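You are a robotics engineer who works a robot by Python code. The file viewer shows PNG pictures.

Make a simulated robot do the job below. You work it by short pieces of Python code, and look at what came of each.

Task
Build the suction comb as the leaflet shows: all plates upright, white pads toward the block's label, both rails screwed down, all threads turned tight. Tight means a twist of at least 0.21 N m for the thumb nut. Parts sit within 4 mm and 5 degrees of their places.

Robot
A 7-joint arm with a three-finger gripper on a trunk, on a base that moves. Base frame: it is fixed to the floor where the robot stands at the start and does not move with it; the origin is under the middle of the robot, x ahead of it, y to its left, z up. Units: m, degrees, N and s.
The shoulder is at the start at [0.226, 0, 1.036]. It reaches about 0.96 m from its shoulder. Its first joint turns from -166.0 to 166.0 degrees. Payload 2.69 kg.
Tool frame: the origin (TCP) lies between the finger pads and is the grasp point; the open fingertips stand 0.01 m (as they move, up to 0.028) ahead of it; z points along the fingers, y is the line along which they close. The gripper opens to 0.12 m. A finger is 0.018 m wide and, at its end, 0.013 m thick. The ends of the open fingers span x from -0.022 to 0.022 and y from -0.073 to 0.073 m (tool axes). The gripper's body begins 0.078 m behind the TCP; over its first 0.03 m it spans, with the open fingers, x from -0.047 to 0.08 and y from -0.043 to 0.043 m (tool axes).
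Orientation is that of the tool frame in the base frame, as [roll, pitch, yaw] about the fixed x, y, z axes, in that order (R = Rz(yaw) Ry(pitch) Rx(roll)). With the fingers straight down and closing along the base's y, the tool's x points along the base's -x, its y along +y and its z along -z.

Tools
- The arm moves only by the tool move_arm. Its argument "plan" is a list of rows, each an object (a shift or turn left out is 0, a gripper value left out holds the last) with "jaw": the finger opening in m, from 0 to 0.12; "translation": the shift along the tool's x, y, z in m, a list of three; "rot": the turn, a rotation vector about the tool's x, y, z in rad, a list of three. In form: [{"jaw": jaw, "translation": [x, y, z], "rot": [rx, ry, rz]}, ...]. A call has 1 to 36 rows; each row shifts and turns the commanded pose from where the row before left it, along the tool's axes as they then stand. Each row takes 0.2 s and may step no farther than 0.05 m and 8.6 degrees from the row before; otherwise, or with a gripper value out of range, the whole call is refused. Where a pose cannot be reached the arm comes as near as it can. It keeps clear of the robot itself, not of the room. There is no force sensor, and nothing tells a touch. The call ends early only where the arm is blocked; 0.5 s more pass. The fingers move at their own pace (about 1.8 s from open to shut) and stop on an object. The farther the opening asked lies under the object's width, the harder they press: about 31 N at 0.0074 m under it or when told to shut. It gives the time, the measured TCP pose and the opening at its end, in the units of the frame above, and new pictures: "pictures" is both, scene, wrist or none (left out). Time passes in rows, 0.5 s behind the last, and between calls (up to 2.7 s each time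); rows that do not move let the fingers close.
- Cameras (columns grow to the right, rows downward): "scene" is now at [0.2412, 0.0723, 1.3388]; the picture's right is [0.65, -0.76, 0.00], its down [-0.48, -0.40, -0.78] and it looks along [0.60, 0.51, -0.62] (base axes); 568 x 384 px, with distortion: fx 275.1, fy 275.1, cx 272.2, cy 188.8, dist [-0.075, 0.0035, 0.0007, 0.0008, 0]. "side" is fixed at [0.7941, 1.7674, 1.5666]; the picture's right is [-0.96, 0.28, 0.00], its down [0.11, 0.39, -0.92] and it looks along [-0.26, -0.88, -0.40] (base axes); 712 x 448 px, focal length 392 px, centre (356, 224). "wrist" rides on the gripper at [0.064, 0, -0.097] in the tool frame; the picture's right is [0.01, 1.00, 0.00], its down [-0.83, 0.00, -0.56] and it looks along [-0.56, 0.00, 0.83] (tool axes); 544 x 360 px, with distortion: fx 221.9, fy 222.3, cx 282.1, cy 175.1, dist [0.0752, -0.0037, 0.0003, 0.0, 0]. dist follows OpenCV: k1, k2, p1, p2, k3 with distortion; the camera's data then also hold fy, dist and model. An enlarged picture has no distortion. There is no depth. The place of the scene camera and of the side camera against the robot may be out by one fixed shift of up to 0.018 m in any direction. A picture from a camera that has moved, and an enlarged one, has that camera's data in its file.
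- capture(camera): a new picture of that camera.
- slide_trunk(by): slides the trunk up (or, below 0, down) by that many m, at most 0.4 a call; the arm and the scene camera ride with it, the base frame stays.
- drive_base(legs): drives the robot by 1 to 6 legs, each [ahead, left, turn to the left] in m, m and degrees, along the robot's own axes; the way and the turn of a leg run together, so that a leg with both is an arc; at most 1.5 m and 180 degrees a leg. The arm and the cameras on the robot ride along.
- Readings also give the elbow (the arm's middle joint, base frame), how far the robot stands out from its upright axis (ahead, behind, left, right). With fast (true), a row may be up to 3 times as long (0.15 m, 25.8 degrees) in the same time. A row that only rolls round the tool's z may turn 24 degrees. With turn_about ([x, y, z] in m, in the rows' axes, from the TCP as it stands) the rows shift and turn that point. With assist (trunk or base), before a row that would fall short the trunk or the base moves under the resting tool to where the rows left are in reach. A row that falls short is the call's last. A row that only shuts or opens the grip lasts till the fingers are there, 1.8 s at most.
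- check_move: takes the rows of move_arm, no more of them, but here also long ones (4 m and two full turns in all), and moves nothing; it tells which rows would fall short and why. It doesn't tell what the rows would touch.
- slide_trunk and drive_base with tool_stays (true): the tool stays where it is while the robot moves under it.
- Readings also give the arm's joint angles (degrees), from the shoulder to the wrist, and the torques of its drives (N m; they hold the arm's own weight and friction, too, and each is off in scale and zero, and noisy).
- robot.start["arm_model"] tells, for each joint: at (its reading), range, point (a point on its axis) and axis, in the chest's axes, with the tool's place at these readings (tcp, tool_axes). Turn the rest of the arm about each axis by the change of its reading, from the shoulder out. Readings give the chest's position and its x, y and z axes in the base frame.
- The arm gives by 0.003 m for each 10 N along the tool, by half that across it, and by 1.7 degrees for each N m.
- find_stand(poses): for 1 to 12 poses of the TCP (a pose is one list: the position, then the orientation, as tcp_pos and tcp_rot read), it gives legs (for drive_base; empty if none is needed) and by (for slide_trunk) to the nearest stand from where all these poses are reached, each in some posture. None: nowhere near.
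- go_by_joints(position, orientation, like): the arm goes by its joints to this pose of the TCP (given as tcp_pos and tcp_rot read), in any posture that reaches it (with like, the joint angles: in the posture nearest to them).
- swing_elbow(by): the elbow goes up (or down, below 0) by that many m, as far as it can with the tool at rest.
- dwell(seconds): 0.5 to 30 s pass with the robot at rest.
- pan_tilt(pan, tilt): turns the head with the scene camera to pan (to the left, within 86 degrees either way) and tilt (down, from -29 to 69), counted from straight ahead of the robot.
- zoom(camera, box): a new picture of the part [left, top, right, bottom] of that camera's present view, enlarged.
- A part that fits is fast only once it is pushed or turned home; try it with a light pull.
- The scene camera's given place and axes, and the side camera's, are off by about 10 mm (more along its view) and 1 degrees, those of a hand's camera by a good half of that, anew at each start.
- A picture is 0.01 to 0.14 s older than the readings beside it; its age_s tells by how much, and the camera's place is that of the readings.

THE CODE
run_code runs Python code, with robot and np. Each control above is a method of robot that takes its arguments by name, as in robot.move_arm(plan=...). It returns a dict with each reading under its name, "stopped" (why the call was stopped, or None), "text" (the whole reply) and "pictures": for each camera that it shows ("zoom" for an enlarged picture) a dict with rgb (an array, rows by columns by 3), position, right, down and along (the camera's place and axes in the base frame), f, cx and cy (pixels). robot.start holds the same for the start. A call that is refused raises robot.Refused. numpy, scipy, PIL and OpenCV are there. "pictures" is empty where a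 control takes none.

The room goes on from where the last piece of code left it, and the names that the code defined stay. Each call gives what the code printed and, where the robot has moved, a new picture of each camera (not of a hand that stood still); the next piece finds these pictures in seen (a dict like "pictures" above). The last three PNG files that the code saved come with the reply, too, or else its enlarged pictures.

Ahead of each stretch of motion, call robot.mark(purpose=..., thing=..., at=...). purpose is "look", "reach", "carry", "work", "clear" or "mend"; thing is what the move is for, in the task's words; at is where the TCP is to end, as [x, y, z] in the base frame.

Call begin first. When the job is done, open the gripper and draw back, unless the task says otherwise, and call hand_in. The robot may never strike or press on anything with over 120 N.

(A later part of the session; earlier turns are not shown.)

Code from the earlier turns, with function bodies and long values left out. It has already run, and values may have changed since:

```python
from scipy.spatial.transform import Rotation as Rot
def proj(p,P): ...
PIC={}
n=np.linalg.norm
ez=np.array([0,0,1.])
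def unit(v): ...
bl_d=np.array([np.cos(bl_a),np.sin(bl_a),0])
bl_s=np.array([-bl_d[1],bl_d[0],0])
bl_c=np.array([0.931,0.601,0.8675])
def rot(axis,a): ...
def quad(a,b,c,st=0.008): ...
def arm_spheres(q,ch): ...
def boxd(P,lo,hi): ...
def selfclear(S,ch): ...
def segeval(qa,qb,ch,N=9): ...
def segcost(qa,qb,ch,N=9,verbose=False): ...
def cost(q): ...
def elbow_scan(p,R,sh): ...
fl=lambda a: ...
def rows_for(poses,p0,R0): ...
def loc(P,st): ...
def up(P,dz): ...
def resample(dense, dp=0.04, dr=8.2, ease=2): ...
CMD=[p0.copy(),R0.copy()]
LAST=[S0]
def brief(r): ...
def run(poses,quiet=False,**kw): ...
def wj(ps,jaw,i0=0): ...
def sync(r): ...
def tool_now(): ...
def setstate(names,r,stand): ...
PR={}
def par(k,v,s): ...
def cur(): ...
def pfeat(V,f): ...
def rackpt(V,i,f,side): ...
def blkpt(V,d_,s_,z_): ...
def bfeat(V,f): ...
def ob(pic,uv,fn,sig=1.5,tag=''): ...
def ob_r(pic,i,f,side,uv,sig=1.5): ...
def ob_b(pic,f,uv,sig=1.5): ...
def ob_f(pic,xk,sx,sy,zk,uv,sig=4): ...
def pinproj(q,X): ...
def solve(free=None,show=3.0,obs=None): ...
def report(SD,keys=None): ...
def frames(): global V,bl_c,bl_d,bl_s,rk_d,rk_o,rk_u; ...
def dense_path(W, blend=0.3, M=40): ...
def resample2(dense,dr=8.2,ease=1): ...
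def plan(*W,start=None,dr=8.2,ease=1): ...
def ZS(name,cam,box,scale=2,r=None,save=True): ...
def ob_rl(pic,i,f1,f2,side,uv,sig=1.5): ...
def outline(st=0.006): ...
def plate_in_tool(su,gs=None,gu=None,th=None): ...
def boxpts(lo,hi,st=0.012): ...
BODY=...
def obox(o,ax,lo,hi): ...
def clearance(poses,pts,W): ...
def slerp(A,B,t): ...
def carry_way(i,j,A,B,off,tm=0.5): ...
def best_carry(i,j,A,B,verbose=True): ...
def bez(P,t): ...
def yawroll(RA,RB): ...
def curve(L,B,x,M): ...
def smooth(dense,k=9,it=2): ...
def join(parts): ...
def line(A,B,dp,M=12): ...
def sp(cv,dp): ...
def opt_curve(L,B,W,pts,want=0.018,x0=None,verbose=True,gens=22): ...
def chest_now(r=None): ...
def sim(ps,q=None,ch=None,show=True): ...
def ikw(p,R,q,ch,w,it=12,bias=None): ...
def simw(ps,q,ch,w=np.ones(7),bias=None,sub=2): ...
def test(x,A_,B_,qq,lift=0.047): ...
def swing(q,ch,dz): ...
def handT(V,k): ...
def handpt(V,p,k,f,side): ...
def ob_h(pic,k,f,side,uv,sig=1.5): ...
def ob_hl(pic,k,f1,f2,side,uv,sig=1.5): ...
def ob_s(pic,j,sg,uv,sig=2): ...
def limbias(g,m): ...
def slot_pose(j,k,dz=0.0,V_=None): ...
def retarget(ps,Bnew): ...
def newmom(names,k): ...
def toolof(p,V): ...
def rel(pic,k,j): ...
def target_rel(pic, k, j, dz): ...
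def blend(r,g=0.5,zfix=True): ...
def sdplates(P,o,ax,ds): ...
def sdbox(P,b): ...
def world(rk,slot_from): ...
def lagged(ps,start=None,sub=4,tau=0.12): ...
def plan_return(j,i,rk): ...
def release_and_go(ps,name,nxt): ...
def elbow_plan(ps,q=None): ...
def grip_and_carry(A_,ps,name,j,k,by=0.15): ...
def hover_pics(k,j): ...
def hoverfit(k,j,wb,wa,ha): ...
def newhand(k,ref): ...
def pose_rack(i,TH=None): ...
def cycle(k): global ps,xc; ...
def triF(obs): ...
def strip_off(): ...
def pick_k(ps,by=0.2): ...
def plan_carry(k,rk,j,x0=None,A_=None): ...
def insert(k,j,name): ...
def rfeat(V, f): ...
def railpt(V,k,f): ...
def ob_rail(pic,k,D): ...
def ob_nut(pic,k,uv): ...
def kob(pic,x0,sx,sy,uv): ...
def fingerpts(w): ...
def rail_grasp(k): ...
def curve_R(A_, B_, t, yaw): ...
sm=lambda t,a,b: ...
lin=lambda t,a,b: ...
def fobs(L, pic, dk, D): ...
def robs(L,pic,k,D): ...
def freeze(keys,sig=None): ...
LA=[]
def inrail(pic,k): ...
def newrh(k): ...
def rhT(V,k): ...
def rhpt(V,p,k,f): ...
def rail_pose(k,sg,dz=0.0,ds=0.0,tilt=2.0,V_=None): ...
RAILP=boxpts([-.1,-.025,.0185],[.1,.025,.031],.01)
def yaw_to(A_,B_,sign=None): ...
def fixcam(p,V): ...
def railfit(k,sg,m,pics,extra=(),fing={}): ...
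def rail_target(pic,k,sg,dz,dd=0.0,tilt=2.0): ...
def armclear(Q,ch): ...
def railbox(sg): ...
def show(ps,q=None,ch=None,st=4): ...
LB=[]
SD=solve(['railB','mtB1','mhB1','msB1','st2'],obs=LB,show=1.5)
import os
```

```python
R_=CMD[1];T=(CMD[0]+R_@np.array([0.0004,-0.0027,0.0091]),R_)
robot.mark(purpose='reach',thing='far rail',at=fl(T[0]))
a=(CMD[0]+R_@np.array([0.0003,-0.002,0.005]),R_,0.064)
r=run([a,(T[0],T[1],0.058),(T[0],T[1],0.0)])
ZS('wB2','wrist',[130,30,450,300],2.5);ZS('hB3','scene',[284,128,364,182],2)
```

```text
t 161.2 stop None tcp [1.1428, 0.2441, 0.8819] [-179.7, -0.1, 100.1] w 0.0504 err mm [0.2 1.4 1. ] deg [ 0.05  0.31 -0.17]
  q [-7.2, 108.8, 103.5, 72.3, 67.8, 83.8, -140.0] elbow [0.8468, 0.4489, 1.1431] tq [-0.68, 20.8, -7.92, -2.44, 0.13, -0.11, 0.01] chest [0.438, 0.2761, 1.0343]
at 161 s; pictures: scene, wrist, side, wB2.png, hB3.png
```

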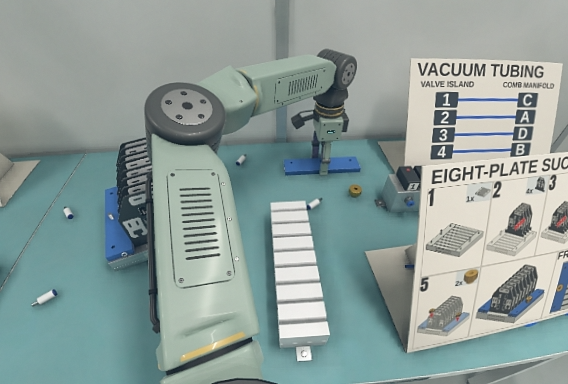

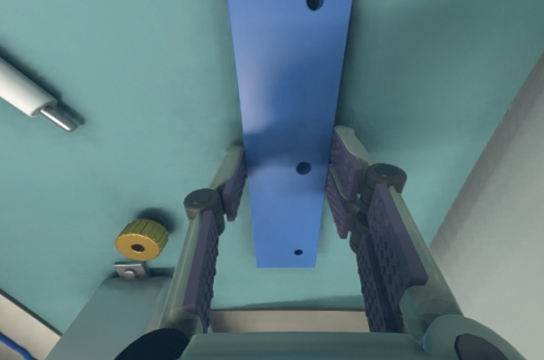

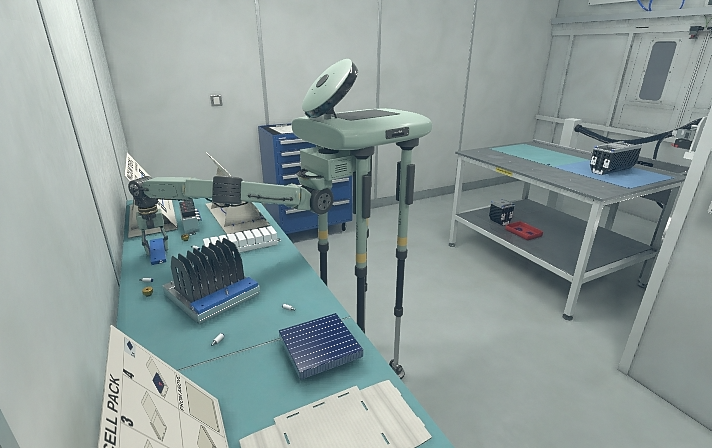

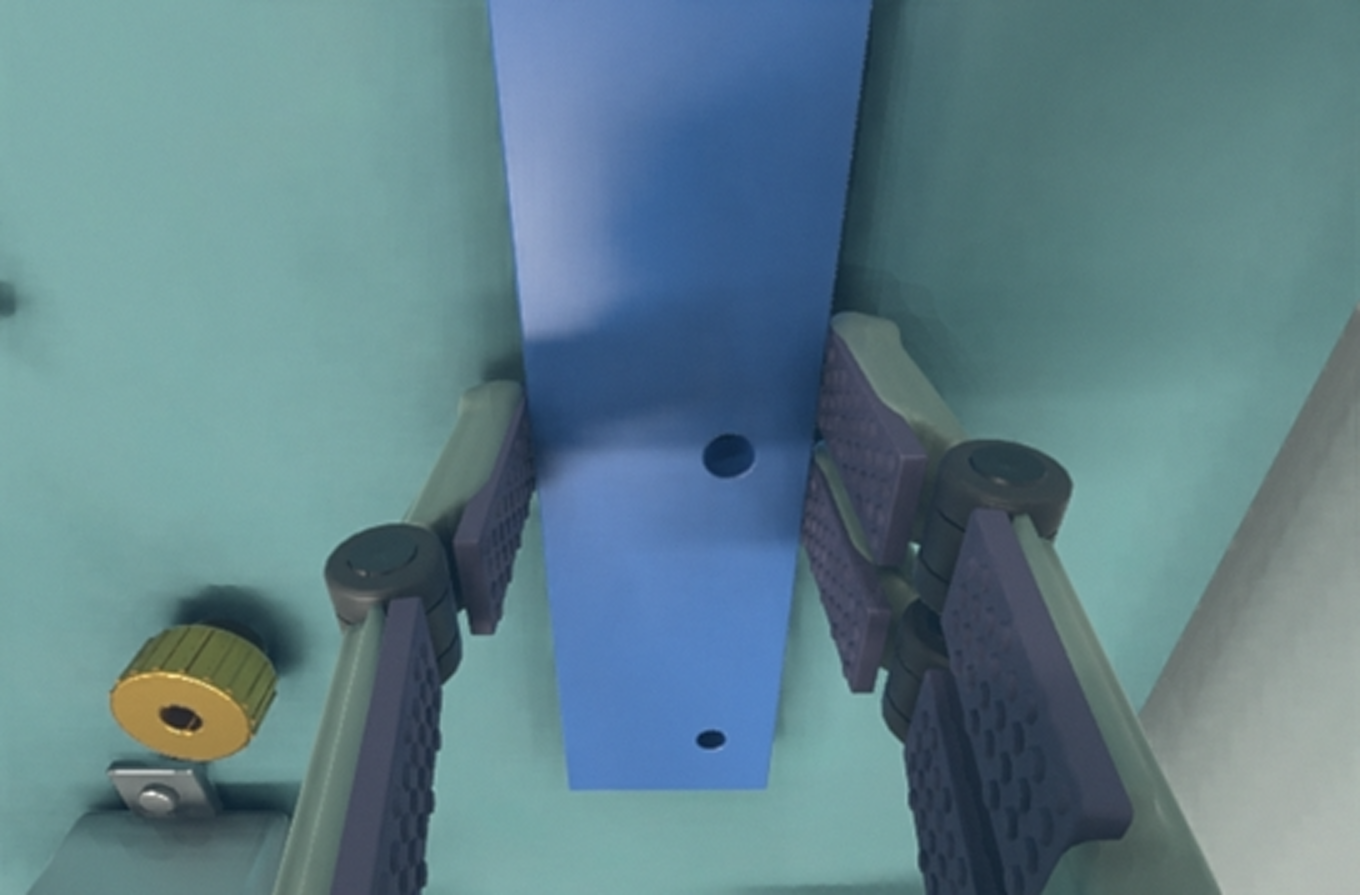

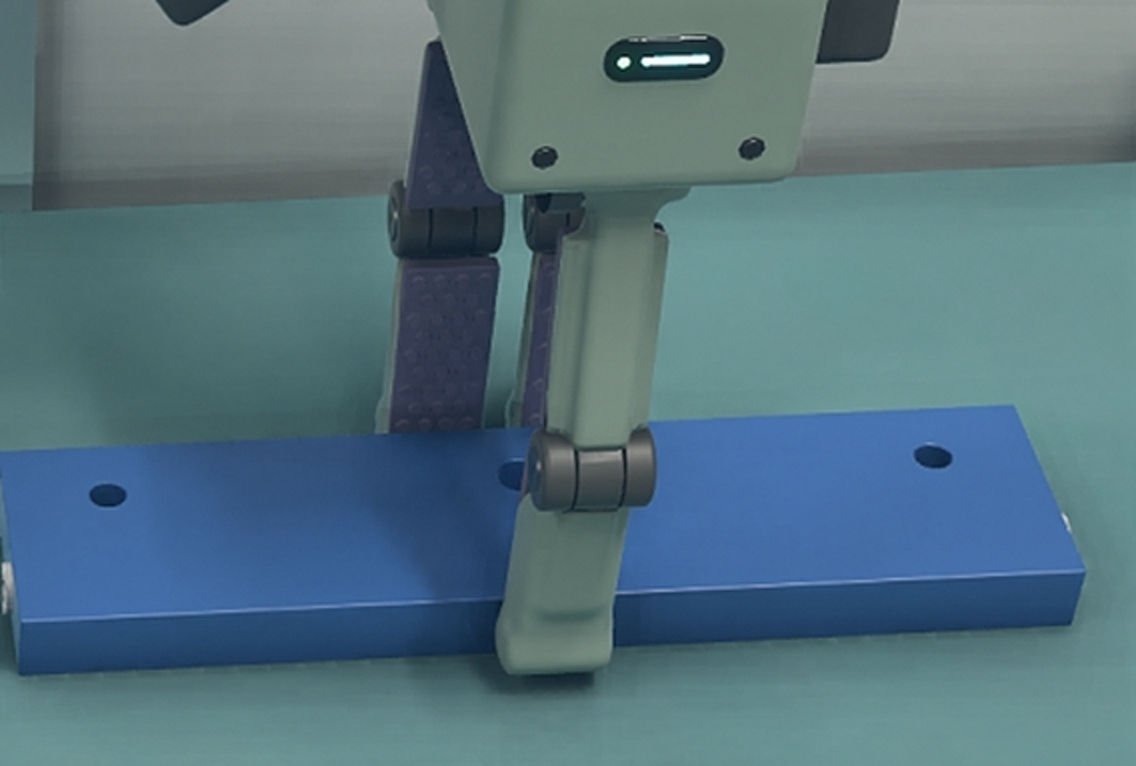

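```python
ZS('wN2','wrist',[105,200,185,270],2,save=True);ZS('hN2','scene',[340,178,372,204],1.5)
newrh('B');PR['rhB'][0][:]=[0.0004,0.0096,0.0174,0.0007,0.0028,-0.003];PR['rhB'][1][:]=PR['rhB'][0];PR['rhB'][2][:]=[.0005,.0003,.0005,.004,.006,.003]
blend(LAST[0],0.5)
A=(CMD[0].copy(),CMD[1].copy());Bq=rail_pose('B',-1,dz=0.034,ds=0.026)
yw=yaw_to(A,Bq);print(yw,Bq[0])
fR=curve_R(A,Bq,0,yw)
P1=A[0]+ez*0.022;out=-bl_s
ctrl=[P1,P1+ez*0.055,Bq[0]+out*0.11+ez*0.012,Bq[0]]
cv=[(bez(ctrl,t),fR(lin(t,.1,.85),lin(t,.08,.85))) for t in np.linspace(0,1,80)]
dense=line(A,(P1,A[1]),0.016)+[(c[0],c[1],0.02+0.022*np.sin(np.pi*t)) for c,t in zip(cv,np.linspace(0,1,80))]
ps=resample2(dense,8.0,1);print(len(ps))
W=world([],0);print(W.keys())
W['nut1']=obox([1.1278,0.5517,0.851],np.eye(3),[-.016,-.016,0],[.016,.016,.021]);W['nut2']=obox([1.0516,0.1629,0.851],np.eye(3),[-.016,-.016,0],[.016,.016,.021])
lg=lagged(ps)
print(clearance(lg[8:],RAILP,W));print(clearance(lg[8:],np.vstack([fingerpts(.05),BODY]),W))
qe=show(ps)
hc=fixcam(PIC['hB3'],cur());print('head',hc['position'])
def occl(q,ch,X,o):
    S=arm_spheres(q,ch)[0];v=unit(X-o);t=(S[:,:3]-o)@v;d=np.linalg.norm(S[:,:3]-o-np.outer(t,v),axis=1)-S[:,3];d[t>n(X-o)-0.02]=9;return d[:14].min().round(3),d[:14].argmin()
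for f_ in('pFR','sR','pBR','cFR','cBR'):print(f_,occl(qe,chest_now(),bfeat(cur(),f_),hc['position']))
```

```text
-69.14162079681316 [0.993  0.5023 0.9472]
14
dict_keys(['table', 'rack', 'block', 'stud-1', 'pin-1-1', 'pin-11', 'stud1', 'pin1-1', 'pin11', 'cells', 'bplates'])
{'stud-1': (0.0068, 55), 'rack': (0.0184, 36), 'table': (0.0203, 0), 'pin-11': (0.0246, 55)}
{'bplates': (0.01, 54), 'stud-1': (0.0109, 48), 'table': (0.0237, 0), 'block': (0.0385, 55)}
arm (0.088, 'bplates', 5)
[1.143 0.243 0.889] [  -8.  108.  101.   72.   69.   86. -141.] [0.85 0.45 1.14] 0.0
[1.12  0.283 0.94 ] [ -15.  107.   90.   76.   73.   94. -120.] [0.83 0.49 1.14] 0.0
[1.059 0.391 0.953] [-33. 106.  83.  90.  74.  98. -85.] [0.76 0.57 1.14] 0.0
[0.998 0.494 0.948] [-50. 105.  81.  98.  75.  98. -60.] [0.67 0.63 1.13] 0.0
[0.993 0.502 0.947] [-51. 105.  81.  99.  75.  98. -59.] [0.67 0.63 1.13] 0.0
head [0.5683 0.2957 1.3364]
pFR (np.float64(0.107), np.int64(3))
sR (np.float64(0.099), np.int64(10))
pBR (np.float64(0.08), np.int64(10))
cFR (np.float64(0.105), np.int64(2))
cBR (np.float64(0.079), np.int64(11))
at 161 s; pictures: wN2.png, hN2.png
```

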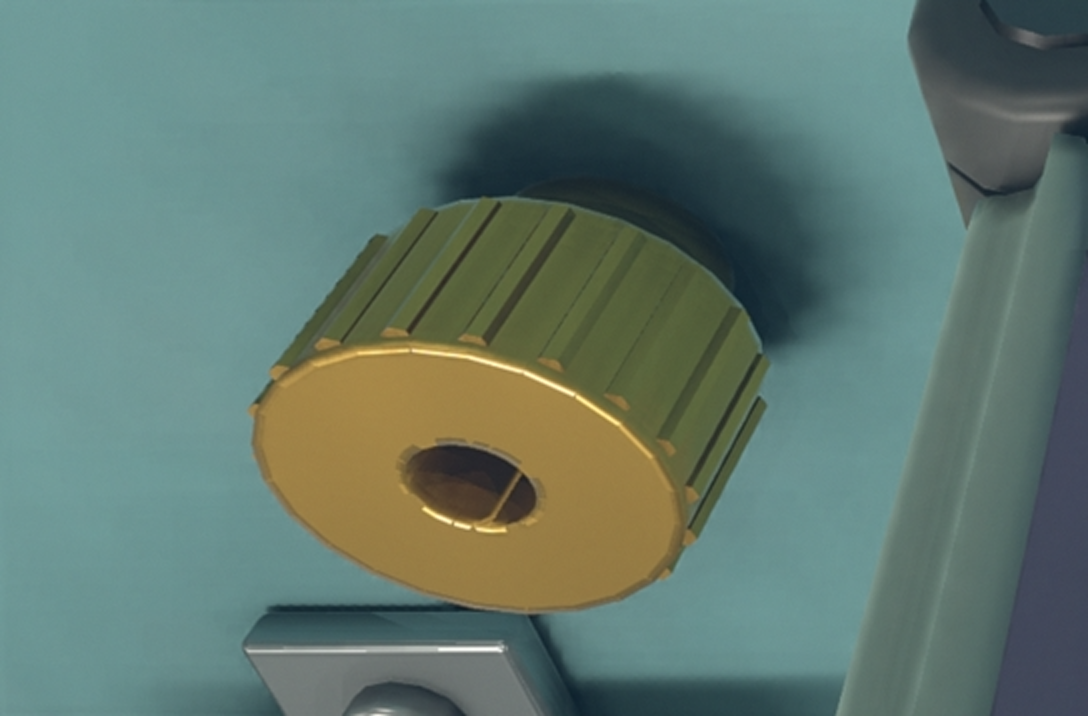

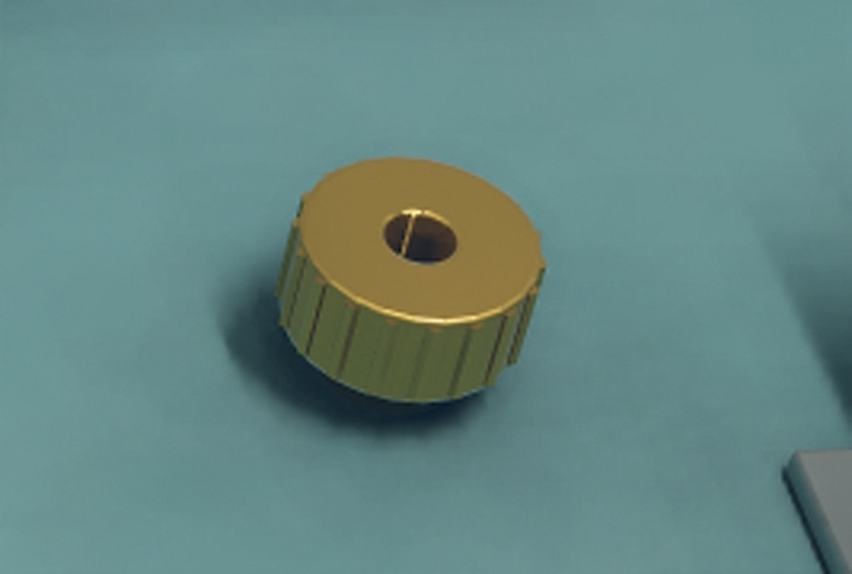

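```python
robot.mark(purpose='carry',thing='far rail',at=fl(Bq[0]))
r=run(ps)
hc=robot.capture(camera='scene')['pictures']['scene']
for f_ in('pFR','sR','pBR','cFR','cBR','bFR'):print(f_,proj(hc,bfeat(cur(),f_)).round())
print(proj(hc,CMD[0]))
```

```text
t 164.4 stop None tcp [0.9931, 0.5026, 0.946] [-178.2, 0.1, 30.9] w 0.0504 err mm [ 0.1  0.3 -1.2] deg [-0.1  -0.14 -0.15]
  q [-51.6, 106.5, 82.4, 99.1, 73.3, 96.1, -58.4] elbow [0.6633, 0.6328, 1.1424] tq [0.41, 17.44, -10.08, -2.42, 0.03, 0.25, 0.07] chest [0.4383, 0.2762, 1.0348]
pFR [[211. 212.]]
sR [[201. 181.]]
pBR [[195. 166.]]
cFR [[222. 221.]]
cBR [[199. 162.]]
bFR [[224. 230.]]
[[205.7097 166.3211]]
at 164 s; pictures: scene, wrist, side
```

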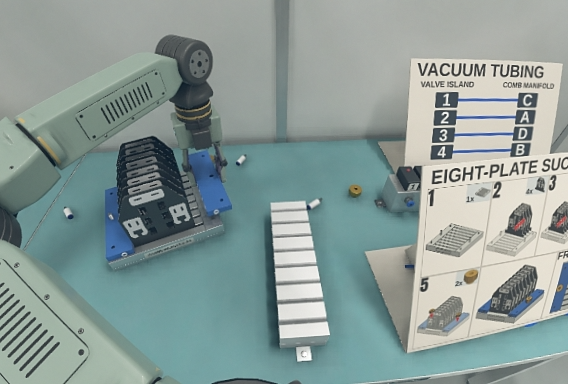

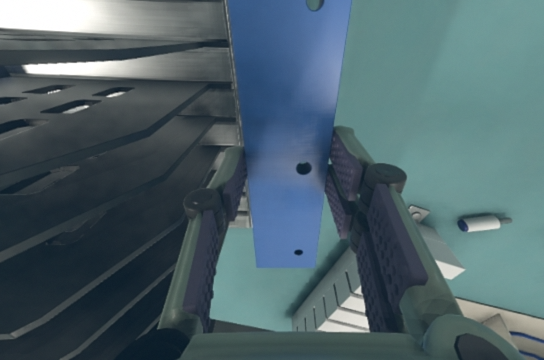

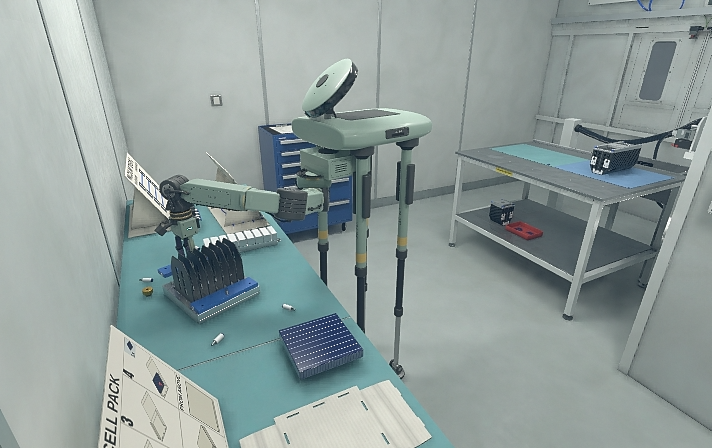

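```python
ZS('hB4','scene',[135,140,285,242],2.4);ZS('wB4','wrist',[130,30,450,300],2.5);ZS('sB4','side',[145,225,245,305],2)
for k_ in('hB4','wB4','sB4'):
    c_=fixcam(PIC[k_],cur());print(k_,{f_:pinproj(c_,bfeat(cur(),f_)).round().tolist() for f_ in('pFR','sR','pBR','cFR','cBR','bFR','cFL','cBL','bFL','bBL','sL')})
```

```text
hB4 {'pFR': [706.0, 685.0], 'sR': [611.0, 418.0], 'pBR': [556.0, 282.0], 'cFR': [802.0, 764.0], 'cBR': [595.0, 241.0], 'bFR': [820.0, 842.0], 'cFL': [-256.0, 1131.0], 'cBL': [-259.0, 478.0], 'bFL': [-192.0, 1203.0], 'bBL': [-208.0, 557.0], 'sL': [-241.0, 673.0]}
wB4 {'pFR': [611.0, 622.0], 'sR': [590.0, 400.0], 'pBR': [574.0, -79.0], 'cFR': [664.0, 659.0], 'cBR': [664.0, -272.0], 'bFR': [665.0, 591.0], 'cFL': [-55.0, 648.0], 'cBL': [-731.0, -253.0], 'bFL': [15.0, 583.0], 'bBL': [-491.0, -215.0], 'sL': [-351.0, 394.0]}
sB4 {'pFR': [958.0, 429.0], 'sR': [703.0, 476.0], 'pBR': [447.0, 634.0], 'cFR': [1009.0, 410.0], 'cBR': [343.0, 678.0], 'bFR': [1022.0, 495.0], 'cFL': [1435.0, 678.0], 'cBL': [739.0, 1015.0], 'bFL': [1446.0, 769.0], 'bBL': [759.0, 1113.0], 'sL': [1065.0, 730.0]}
at 164 s; pictures: hB4.png, wB4.png, sB4.png
```

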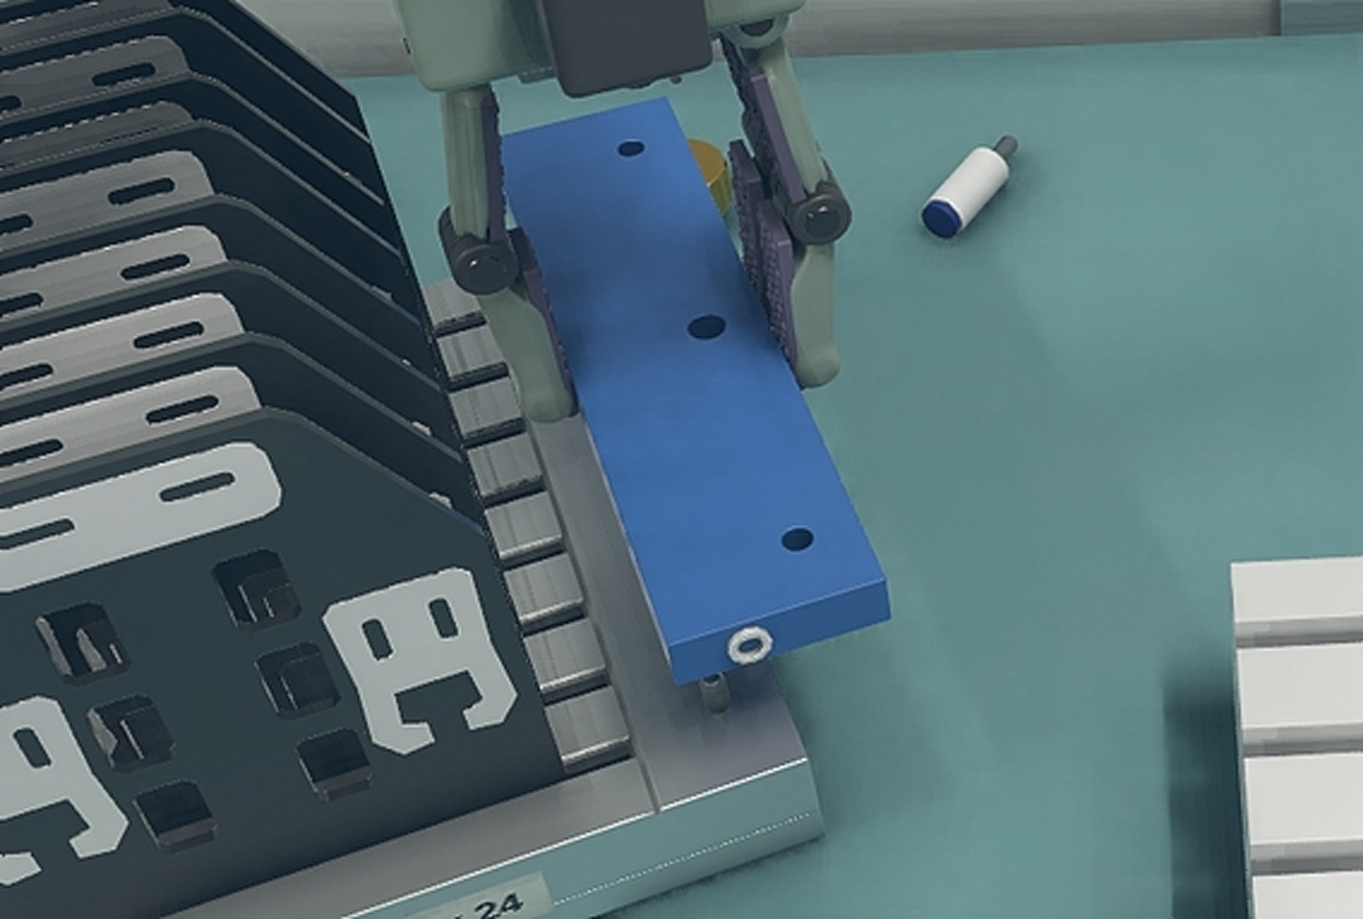

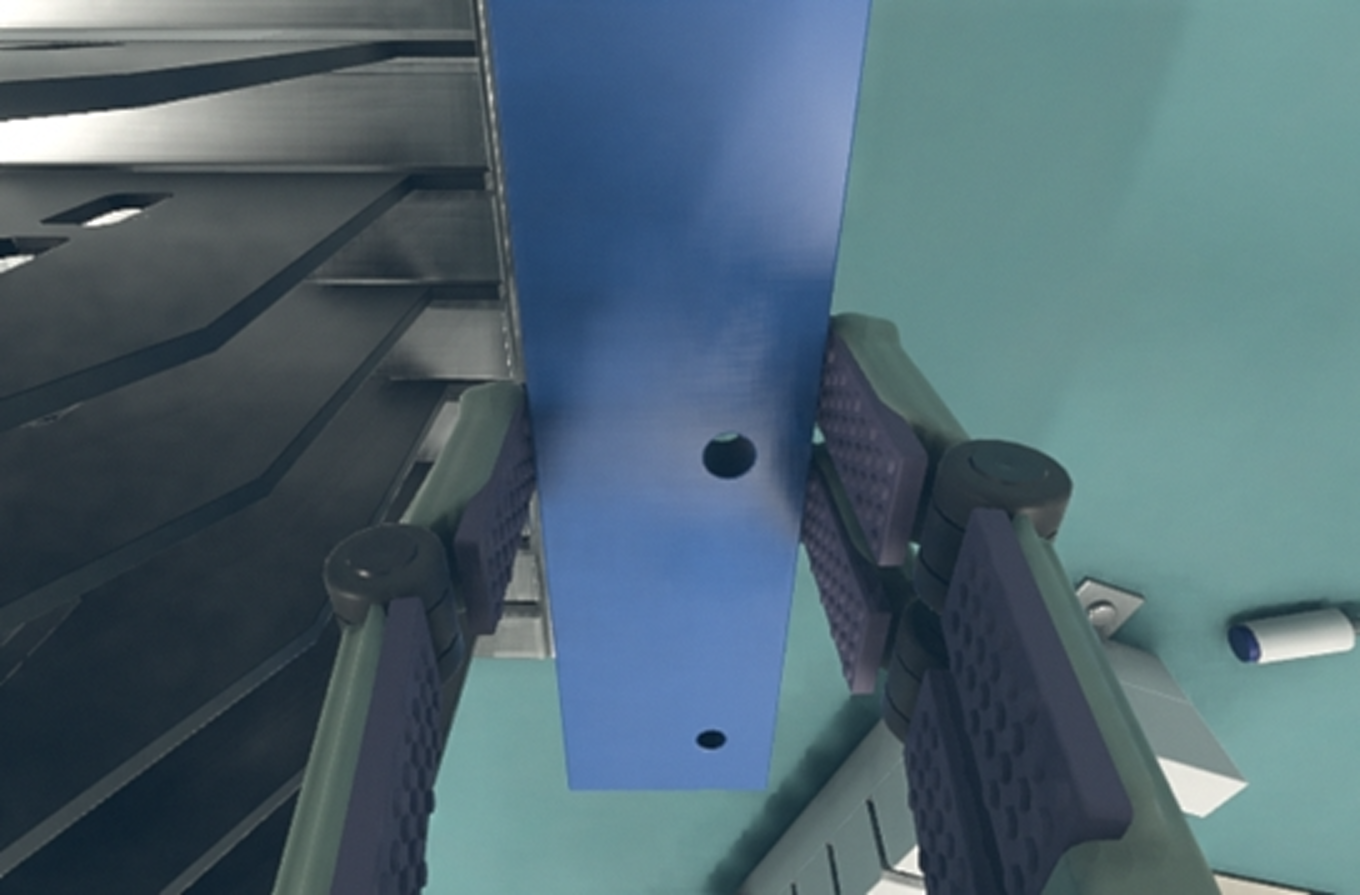

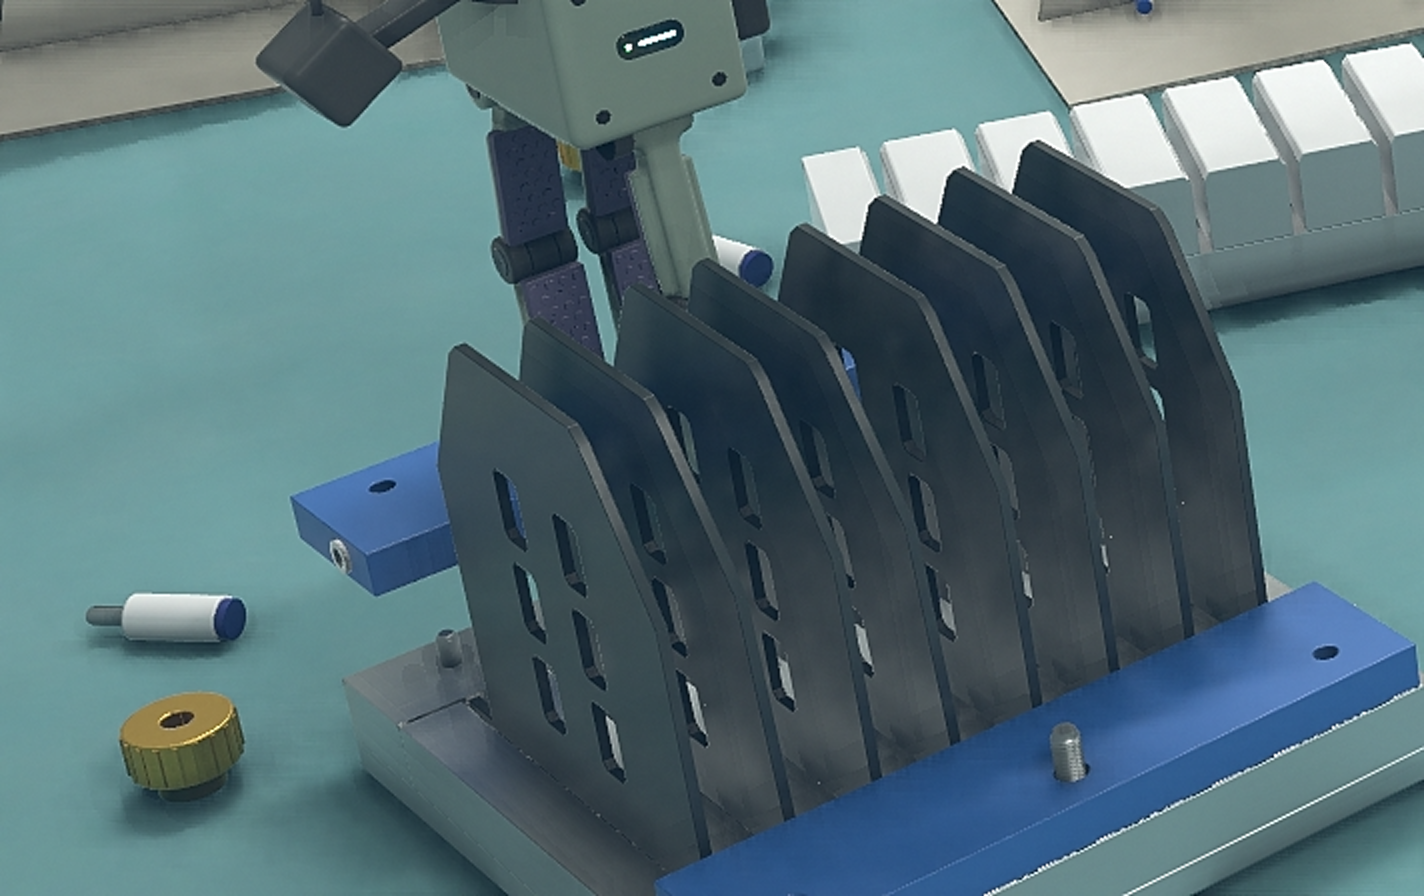

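```python
freeze(['st2']);PR['st2'][2]=np.array([.001,.0015,.0007,.0015])
railfit('B',-1,'B4',{'hB4':{'hL':(631,148),'hC':(706,327),'hR':(797,539),'oL':(667,98),'oR':(885,577),'iR':(671,646),'oRb':(890,617),'iRb':(678,685),'cFR':(807,758),'bFR':(824,835),'pFR':(710,678)},
 'sB4':{'hL':(382,486),'oL':(291,497),'iL':(367,553),'iLb':(378,595),'oLb':(302,536),'cBR':(342,681),'pBR':(447,635),'sL':(1066,730)},
 'wB4':{'hC':(729,456),'hR':(710,739),'iR':(569,790),'oR':(767,789),('iL','iR'):(490,10),('oL','oR'):(871,10)}},extra=['st2'],
 fing={'hB4':[('k',0,-1,-1,(485,268)),('k',-0.013,-1,1,(821,217))],'sB4':[('k',0.013,1,1,(502,262)),('k',-0.013,1,1,(588,230))]})
c_=fixcam(PIC['wB4'],cur())
for j in range(8):
    print(j,[pinproj(c_,bl_c+bl_d*(0.024*(j-3.5)+e)-bl_s*0.072).round().tolist() for e in(-.002,.002)])
print(pinproj(c_,bl_c-bl_d*cur()['bl']-bl_s*0.072))
ZS('wB5','wrist',[170,20,290,200],1.6)
```

```text
rms 0.77
  out hB4 iR [671. 646.] [-3.2 -1.8]
  out hB4 k-0.013-1 [821. 217.] [3.7 4.6]
st2 [ 0.5  0.1  0.5 -0.1] +- [0.7 1.  0.5 1. ]
rhB [-1.5  9.7 17.3 -1.1 -2.4 -3.2] +- [0.4 0.2 0.3 3.6 2.7 1.8]
mtB4 [ 0.1 -0.5  0.6 -1.  -0.6  0.4] +- [0.6 0.6 0.6 2.  1.9 1.7]
mhB4 [0.4 0.7 0. ] +- [0.9 0.8 0.9]
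msB4 [-0.1 -0.  -0.2] +- [0.2 0.6 0.4]
hLb [ 78.6 126.7  33.7]
hCb [ -1.5 126.6  34. ]
hRb [-81.6 126.4  34.4]
thumb tip [ 0.3 85.  39. ] knuckle [ 0.4 80.2 88.7]
0 [[523.0, 608.0], [522.0, 598.0]]
1 [[514.0, 545.0], [513.0, 534.0]]
2 [[504.0, 474.0], [503.0, 462.0]]
3 [[493.0, 393.0], [491.0, 378.0]]
4 [[480.0, 299.0], [478.0, 282.0]]
5 [[465.0, 190.0], [462.0, 170.0]]
6 [[447.0, 60.0], [443.0, 36.0]]
7 [[425.0, -96.0], [421.0, -125.0]]
[529.2003 652.6151]
at 164 s; pictures: wB5.png
```

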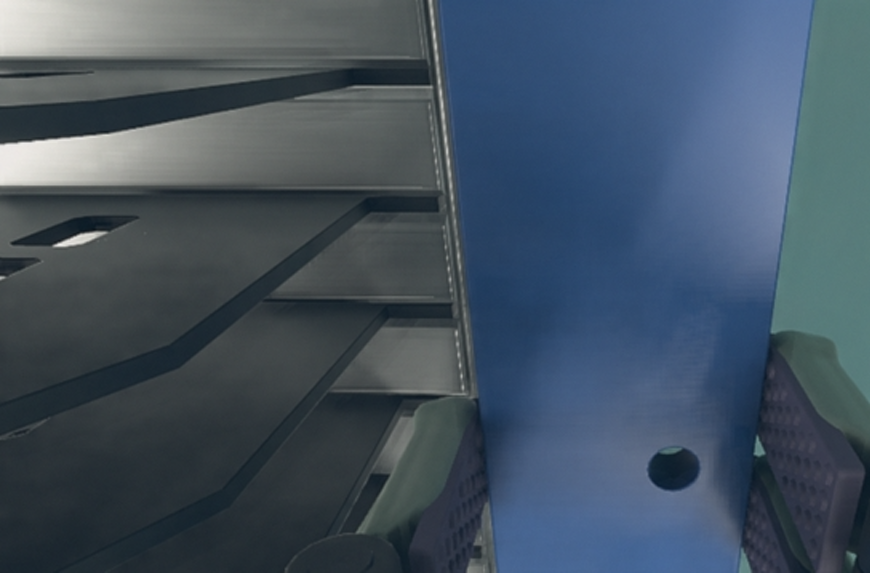

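```python
T=rail_target('wB4','B',-1,0.031,-0.0009);print((T[0]-CMD[0])@np.array([bl_d,-bl_s,ez]).T*1000,np.degrees(Rot.from_matrix(T[1]@CMD[1].T).as_rotvec()))
robot.mark(purpose='carry',thing='far rail',at=fl(T[0]))
ps=[(T[0]-bl_s*s_+ez*z_,T[1]) for s_,z_ in((.022,.0015),(.016,.0005),(.010,0),(.004,0),(0,0))]
r=run(ps)
ZS('hB5','scene',[135,140,285,242],2.4);ZS('wB6','wrist',[130,30,450,300],2.5);ZS('sB5','side',[145,225,245,305],2)
```

```text
[  0.4358 -26.5017  -2.9748] [ 0.4013 -0.0268  0.1089]
t 165.9 stop None tcp [0.9803, 0.526, 0.9457] [-177.7, -0.1, 31.5] w 0.0504 err mm [0.6 0.8 1.5] deg [ 0.03 -0.03  0.34]
  q [-54.7, 106.4, 82.4, 99.9, 73.9, 96.2, -56.6] elbow [0.6451, 0.6396, 1.1412] tq [0.27, 17.53, -10.16, -2.64, -0.03, 0.22, 0.11] chest [0.4382, 0.2762, 1.0348]
at 166 s; pictures: scene, wrist, side, hB5.png, wB6.png, sB5.png
```

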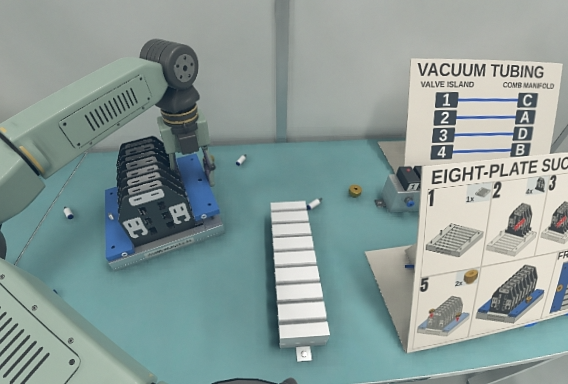

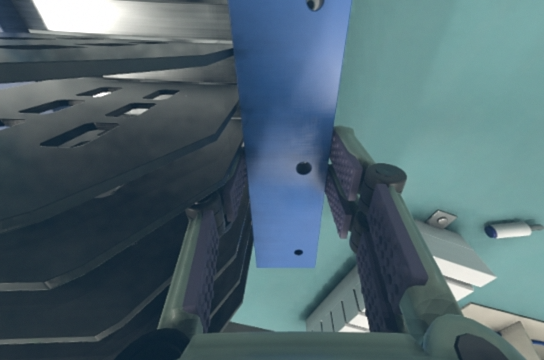

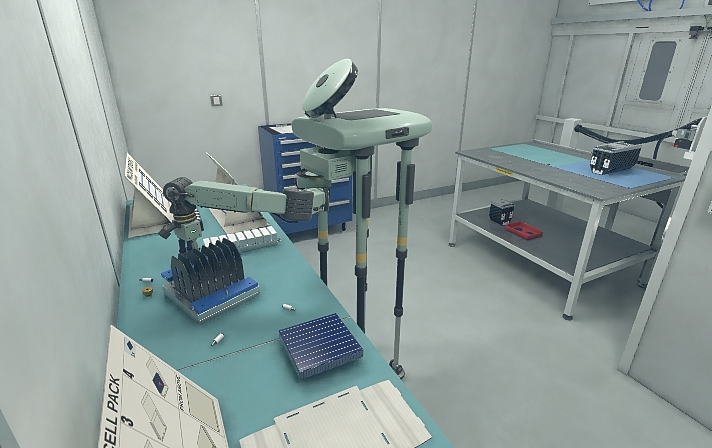

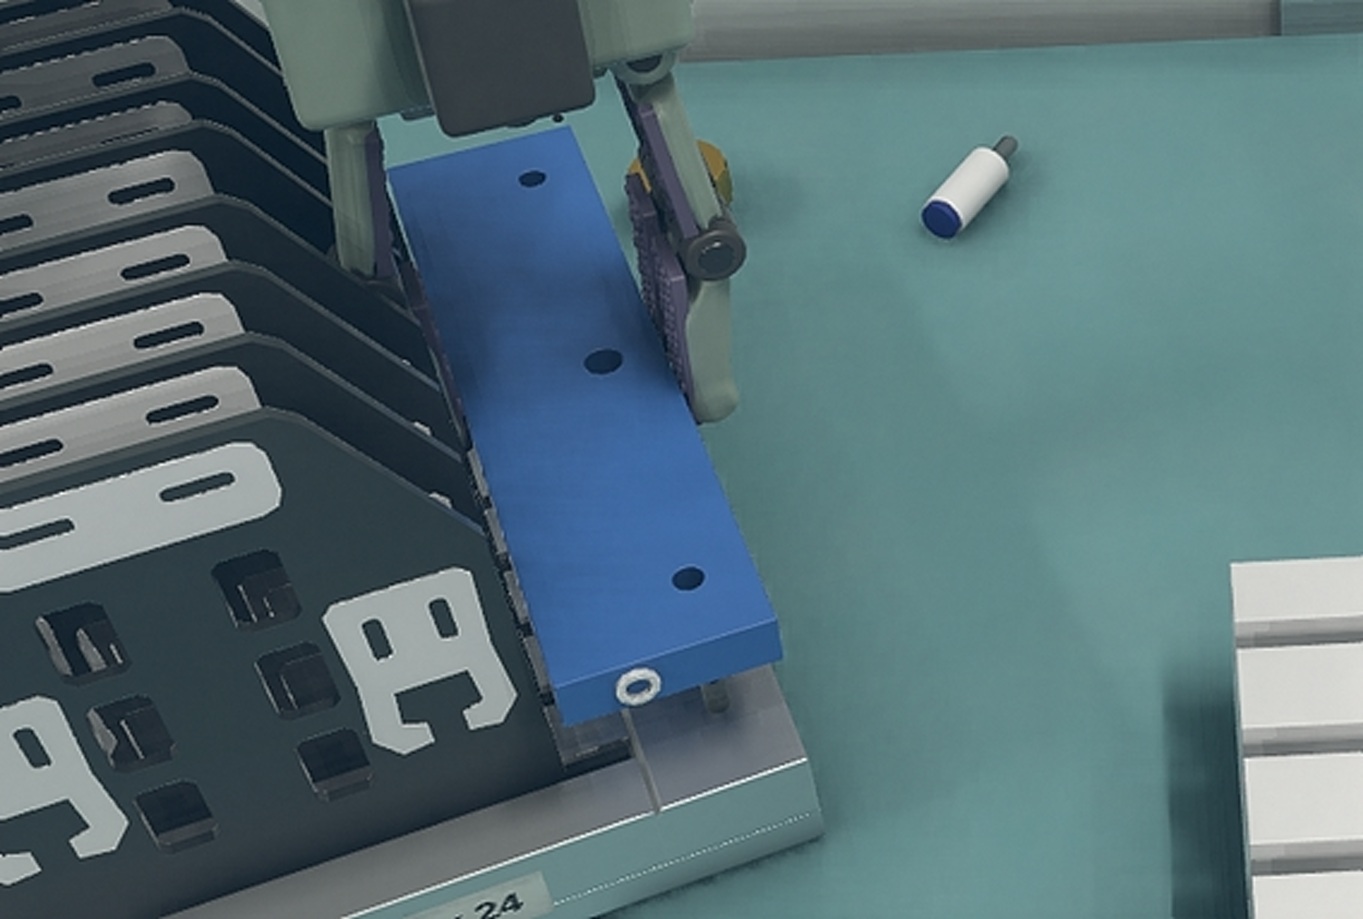

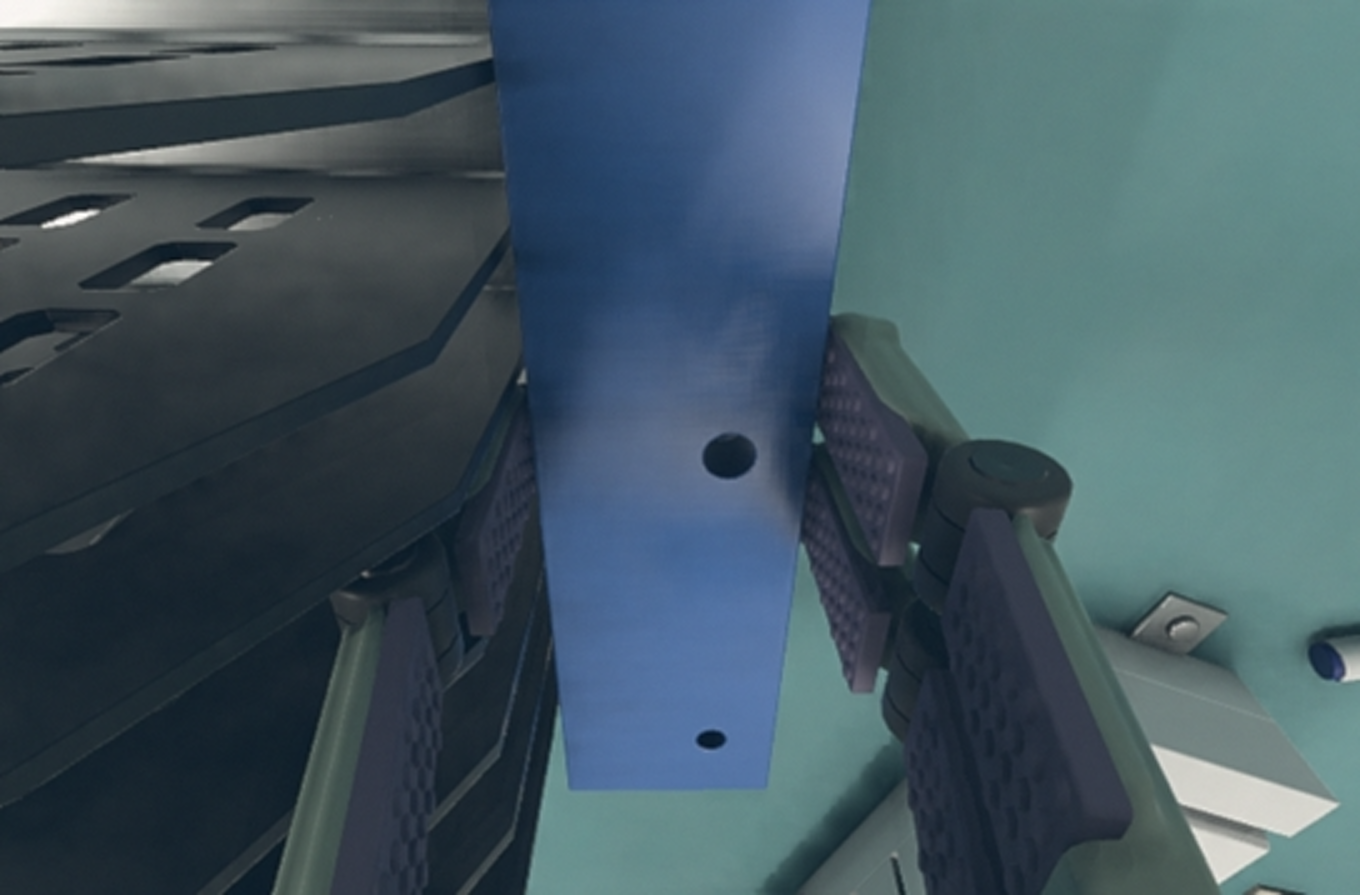

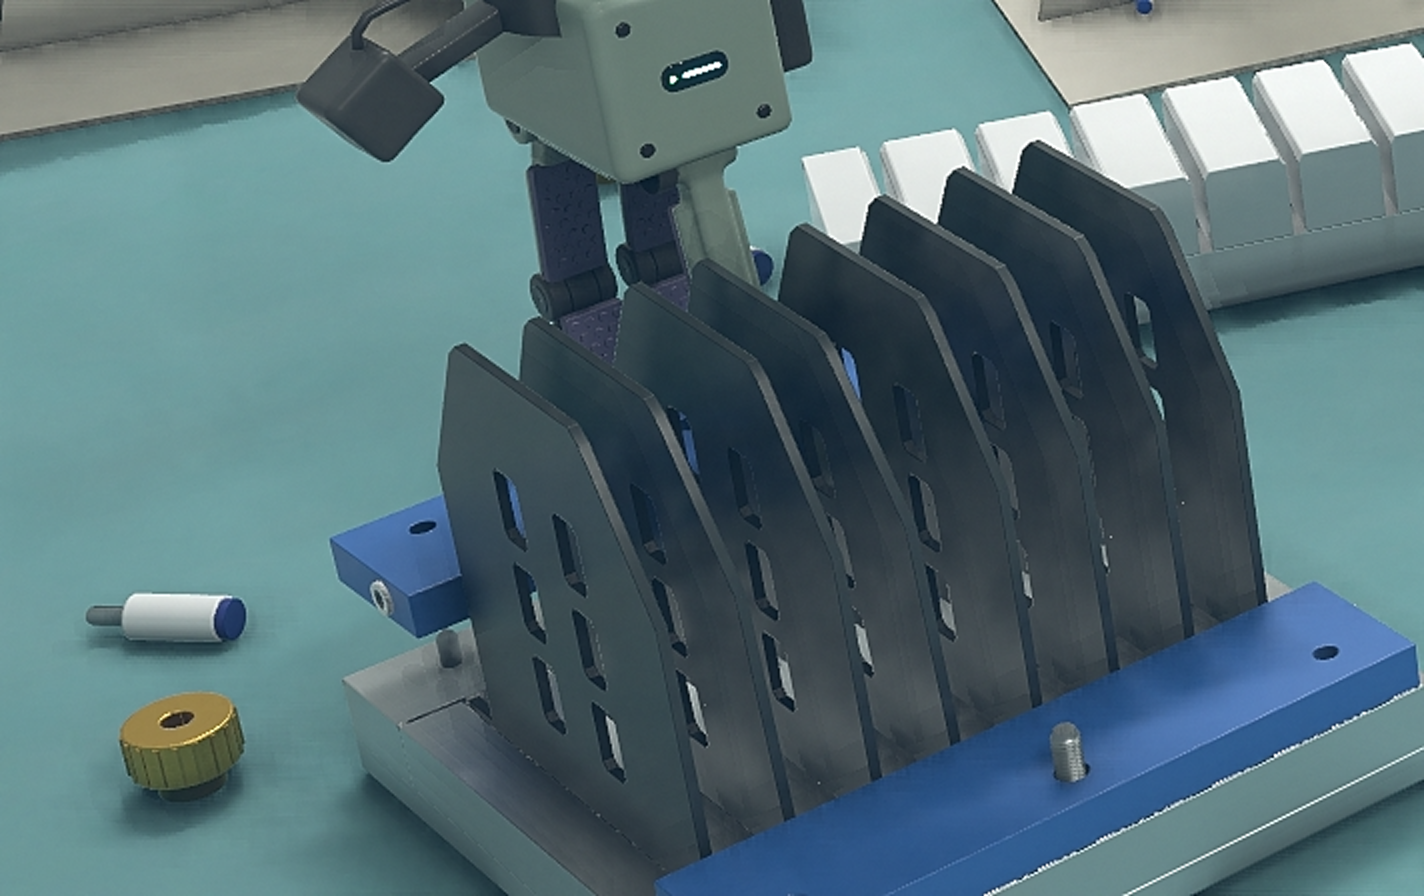

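```python
freeze(['rhB']);PR['rhB'][2][:]=[.0004,.0003,.0004,.004,.003,.002]
railfit('B',-1,'B5',{'hB5':{'hL':(532,178),'hC':(603,361),'hR':(688,578),'oL':(570,126),'iL':(389,171),'oR':(777,617),'iR':(553,688),'oRb':(781,657),'iRb':(563,726),'cFR':(807,758),'bFR':(824,835),'pFR':(710,678)},
 'sB5':{'hL':(422,527),'oL':(330,538),'iL':(408,596),'iLb':(419,637),'oLb':(339,578),'cBR':(342,681),'pBR':(447,635),'sL':(1066,730)},
 'wB6':{'hC':(729,456),'hR':(710,739),'iR':(569,790),'oR':(767,789),('iL','iR'):(490,10),('oL','oR'):(871,10)}},
 fing={'hB5':[('k',-0.013,-1,1,(713,254))],'sB5':[('k',0.013,1,1,(542,298)),('k',-0.013,1,1,(627,265))]})
ZS('wB7','wrist',[292,0,336,30],1.5);ZS('hB6','scene',[190,195,230,225],1.5)
c_=fixcam(PIC['hB6'],cur());V=cur()
print({f_:pinproj(c_,bfeat(V,f_)).round() for f_ in('pFR','cFR')},pinproj(c_,bfeat(V,'pFR')-ez*V['ph']))
```

```text
rms 0.73
  out hB5 iL [389. 171.] [-2.3 -2.1]
  out hB5 k-0.013-1 [713. 254.] [6.2 1.9]
rhB [-1.2  9.4 17.8 -3.6 -2.7 -2.3] +- [0.3 0.2 0.3 3.6 2.  1.5]
mtB5 [-0.  -1.  -0.7 -1.4 -0.6 -1.3] +- [0.4 0.4 0.4 2.  1.8 1.6]
mhB5 [0.5 0.4 0.2] +- [0.6 0.4 0.8]
msB5 [-0.1  0.  -0.2] +- [0.2 0.6 0.4]
hLb [79.9 99.4 31.7]
hCb [-0.2 99.9 31.8]
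hRb [-80.3 100.3  31.9]
thumb tip [ 0.9 58.6 37.6] knuckle [ 0.8 54.2 87.3]
{'pFR': array([461., 397.]), 'cFR': array([667., 568.])} [475.4397 451.0521]
at 166 s; pictures: wB7.png, hB6.png
```

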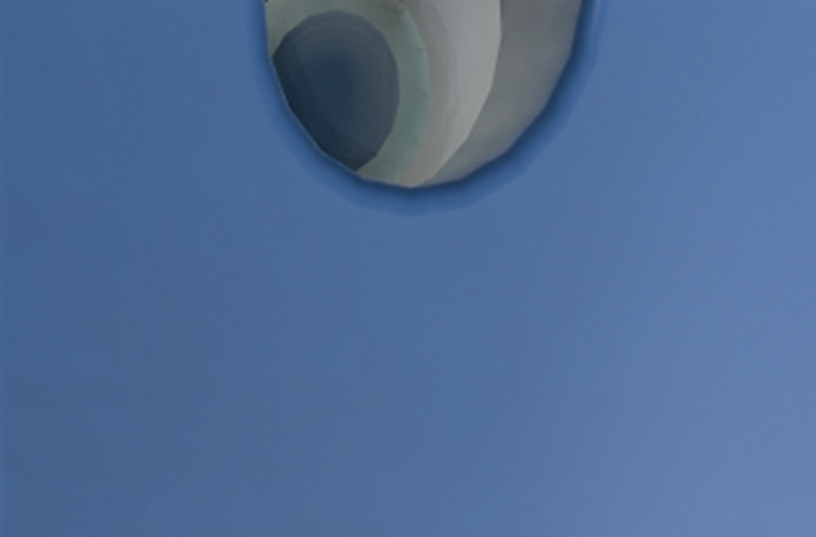

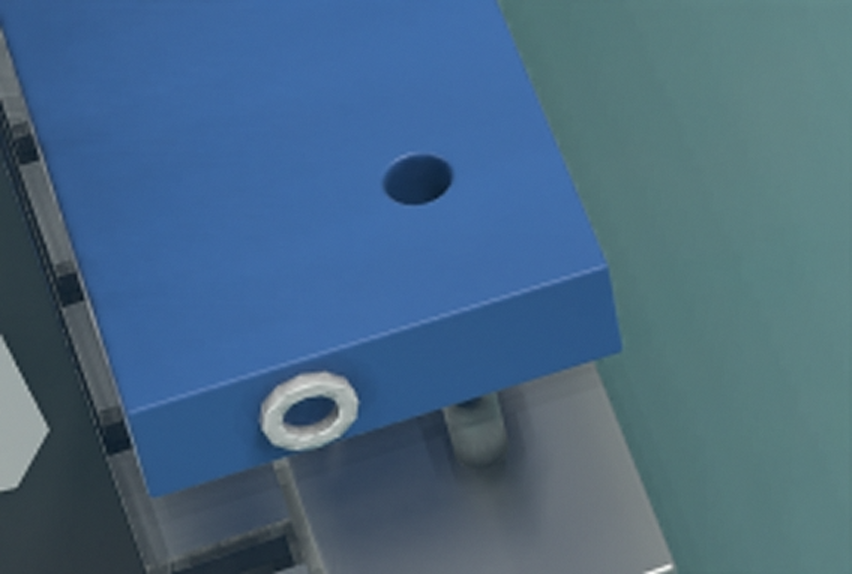

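```python
c_=fixcam(PIC['wB7'],cur());V=cur();print(pinproj(c_,bfeat(V,'pBR')),pinproj(c_,rhpt(V,PIC['wB7'],'B','hL')),c_['f'])
T=rail_target('wB6','B',-1,0.0);print((T[0]-CMD[0])@np.array([bl_d,-bl_s,ez]).T*1000,np.degrees(Rot.from_matrix(T[1]@CMD[1].T).as_rotvec()))
robot.mark(purpose='carry',thing='far rail',at=fl(T[0]))
r=run([up(T,z_) for z_ in(.028,.024,.019,.0145,.0125)])
ZS('hB7','scene',[135,140,285,242],2.4);ZS('wB8','wrist',[280,150,330,185],1.5);ZS('wB9','wrist',[292,0,336,30],1.5)
```

```text
[368.8924  99.0153] [443.1745 -12.4645] 4241.700000000001
[  0.1928   0.0338 -31.7937] [ 0.0247 -0.0546 -0.3414]
t 167.3 stop None tcp [0.9797, 0.5258, 0.9259] [-177.7, -0.2, 30.9] w 0.0504 err mm [-0.1  0.6  0.9] deg [ 0.05 -0.06  0.08]
  q [-54.9, 105.1, 83.9, 100.9, 75.4, 94.7, -56.5] elbow [0.6451, 0.64, 1.1323] tq [-0.54, 17.03, -10.43, -1.87, 0.1, 0.09, 0.05] chest [0.4383, 0.2762, 1.0348]
at 167 s; pictures: scene, wrist, side, hB7.png, wB8.png, wB9.png
```

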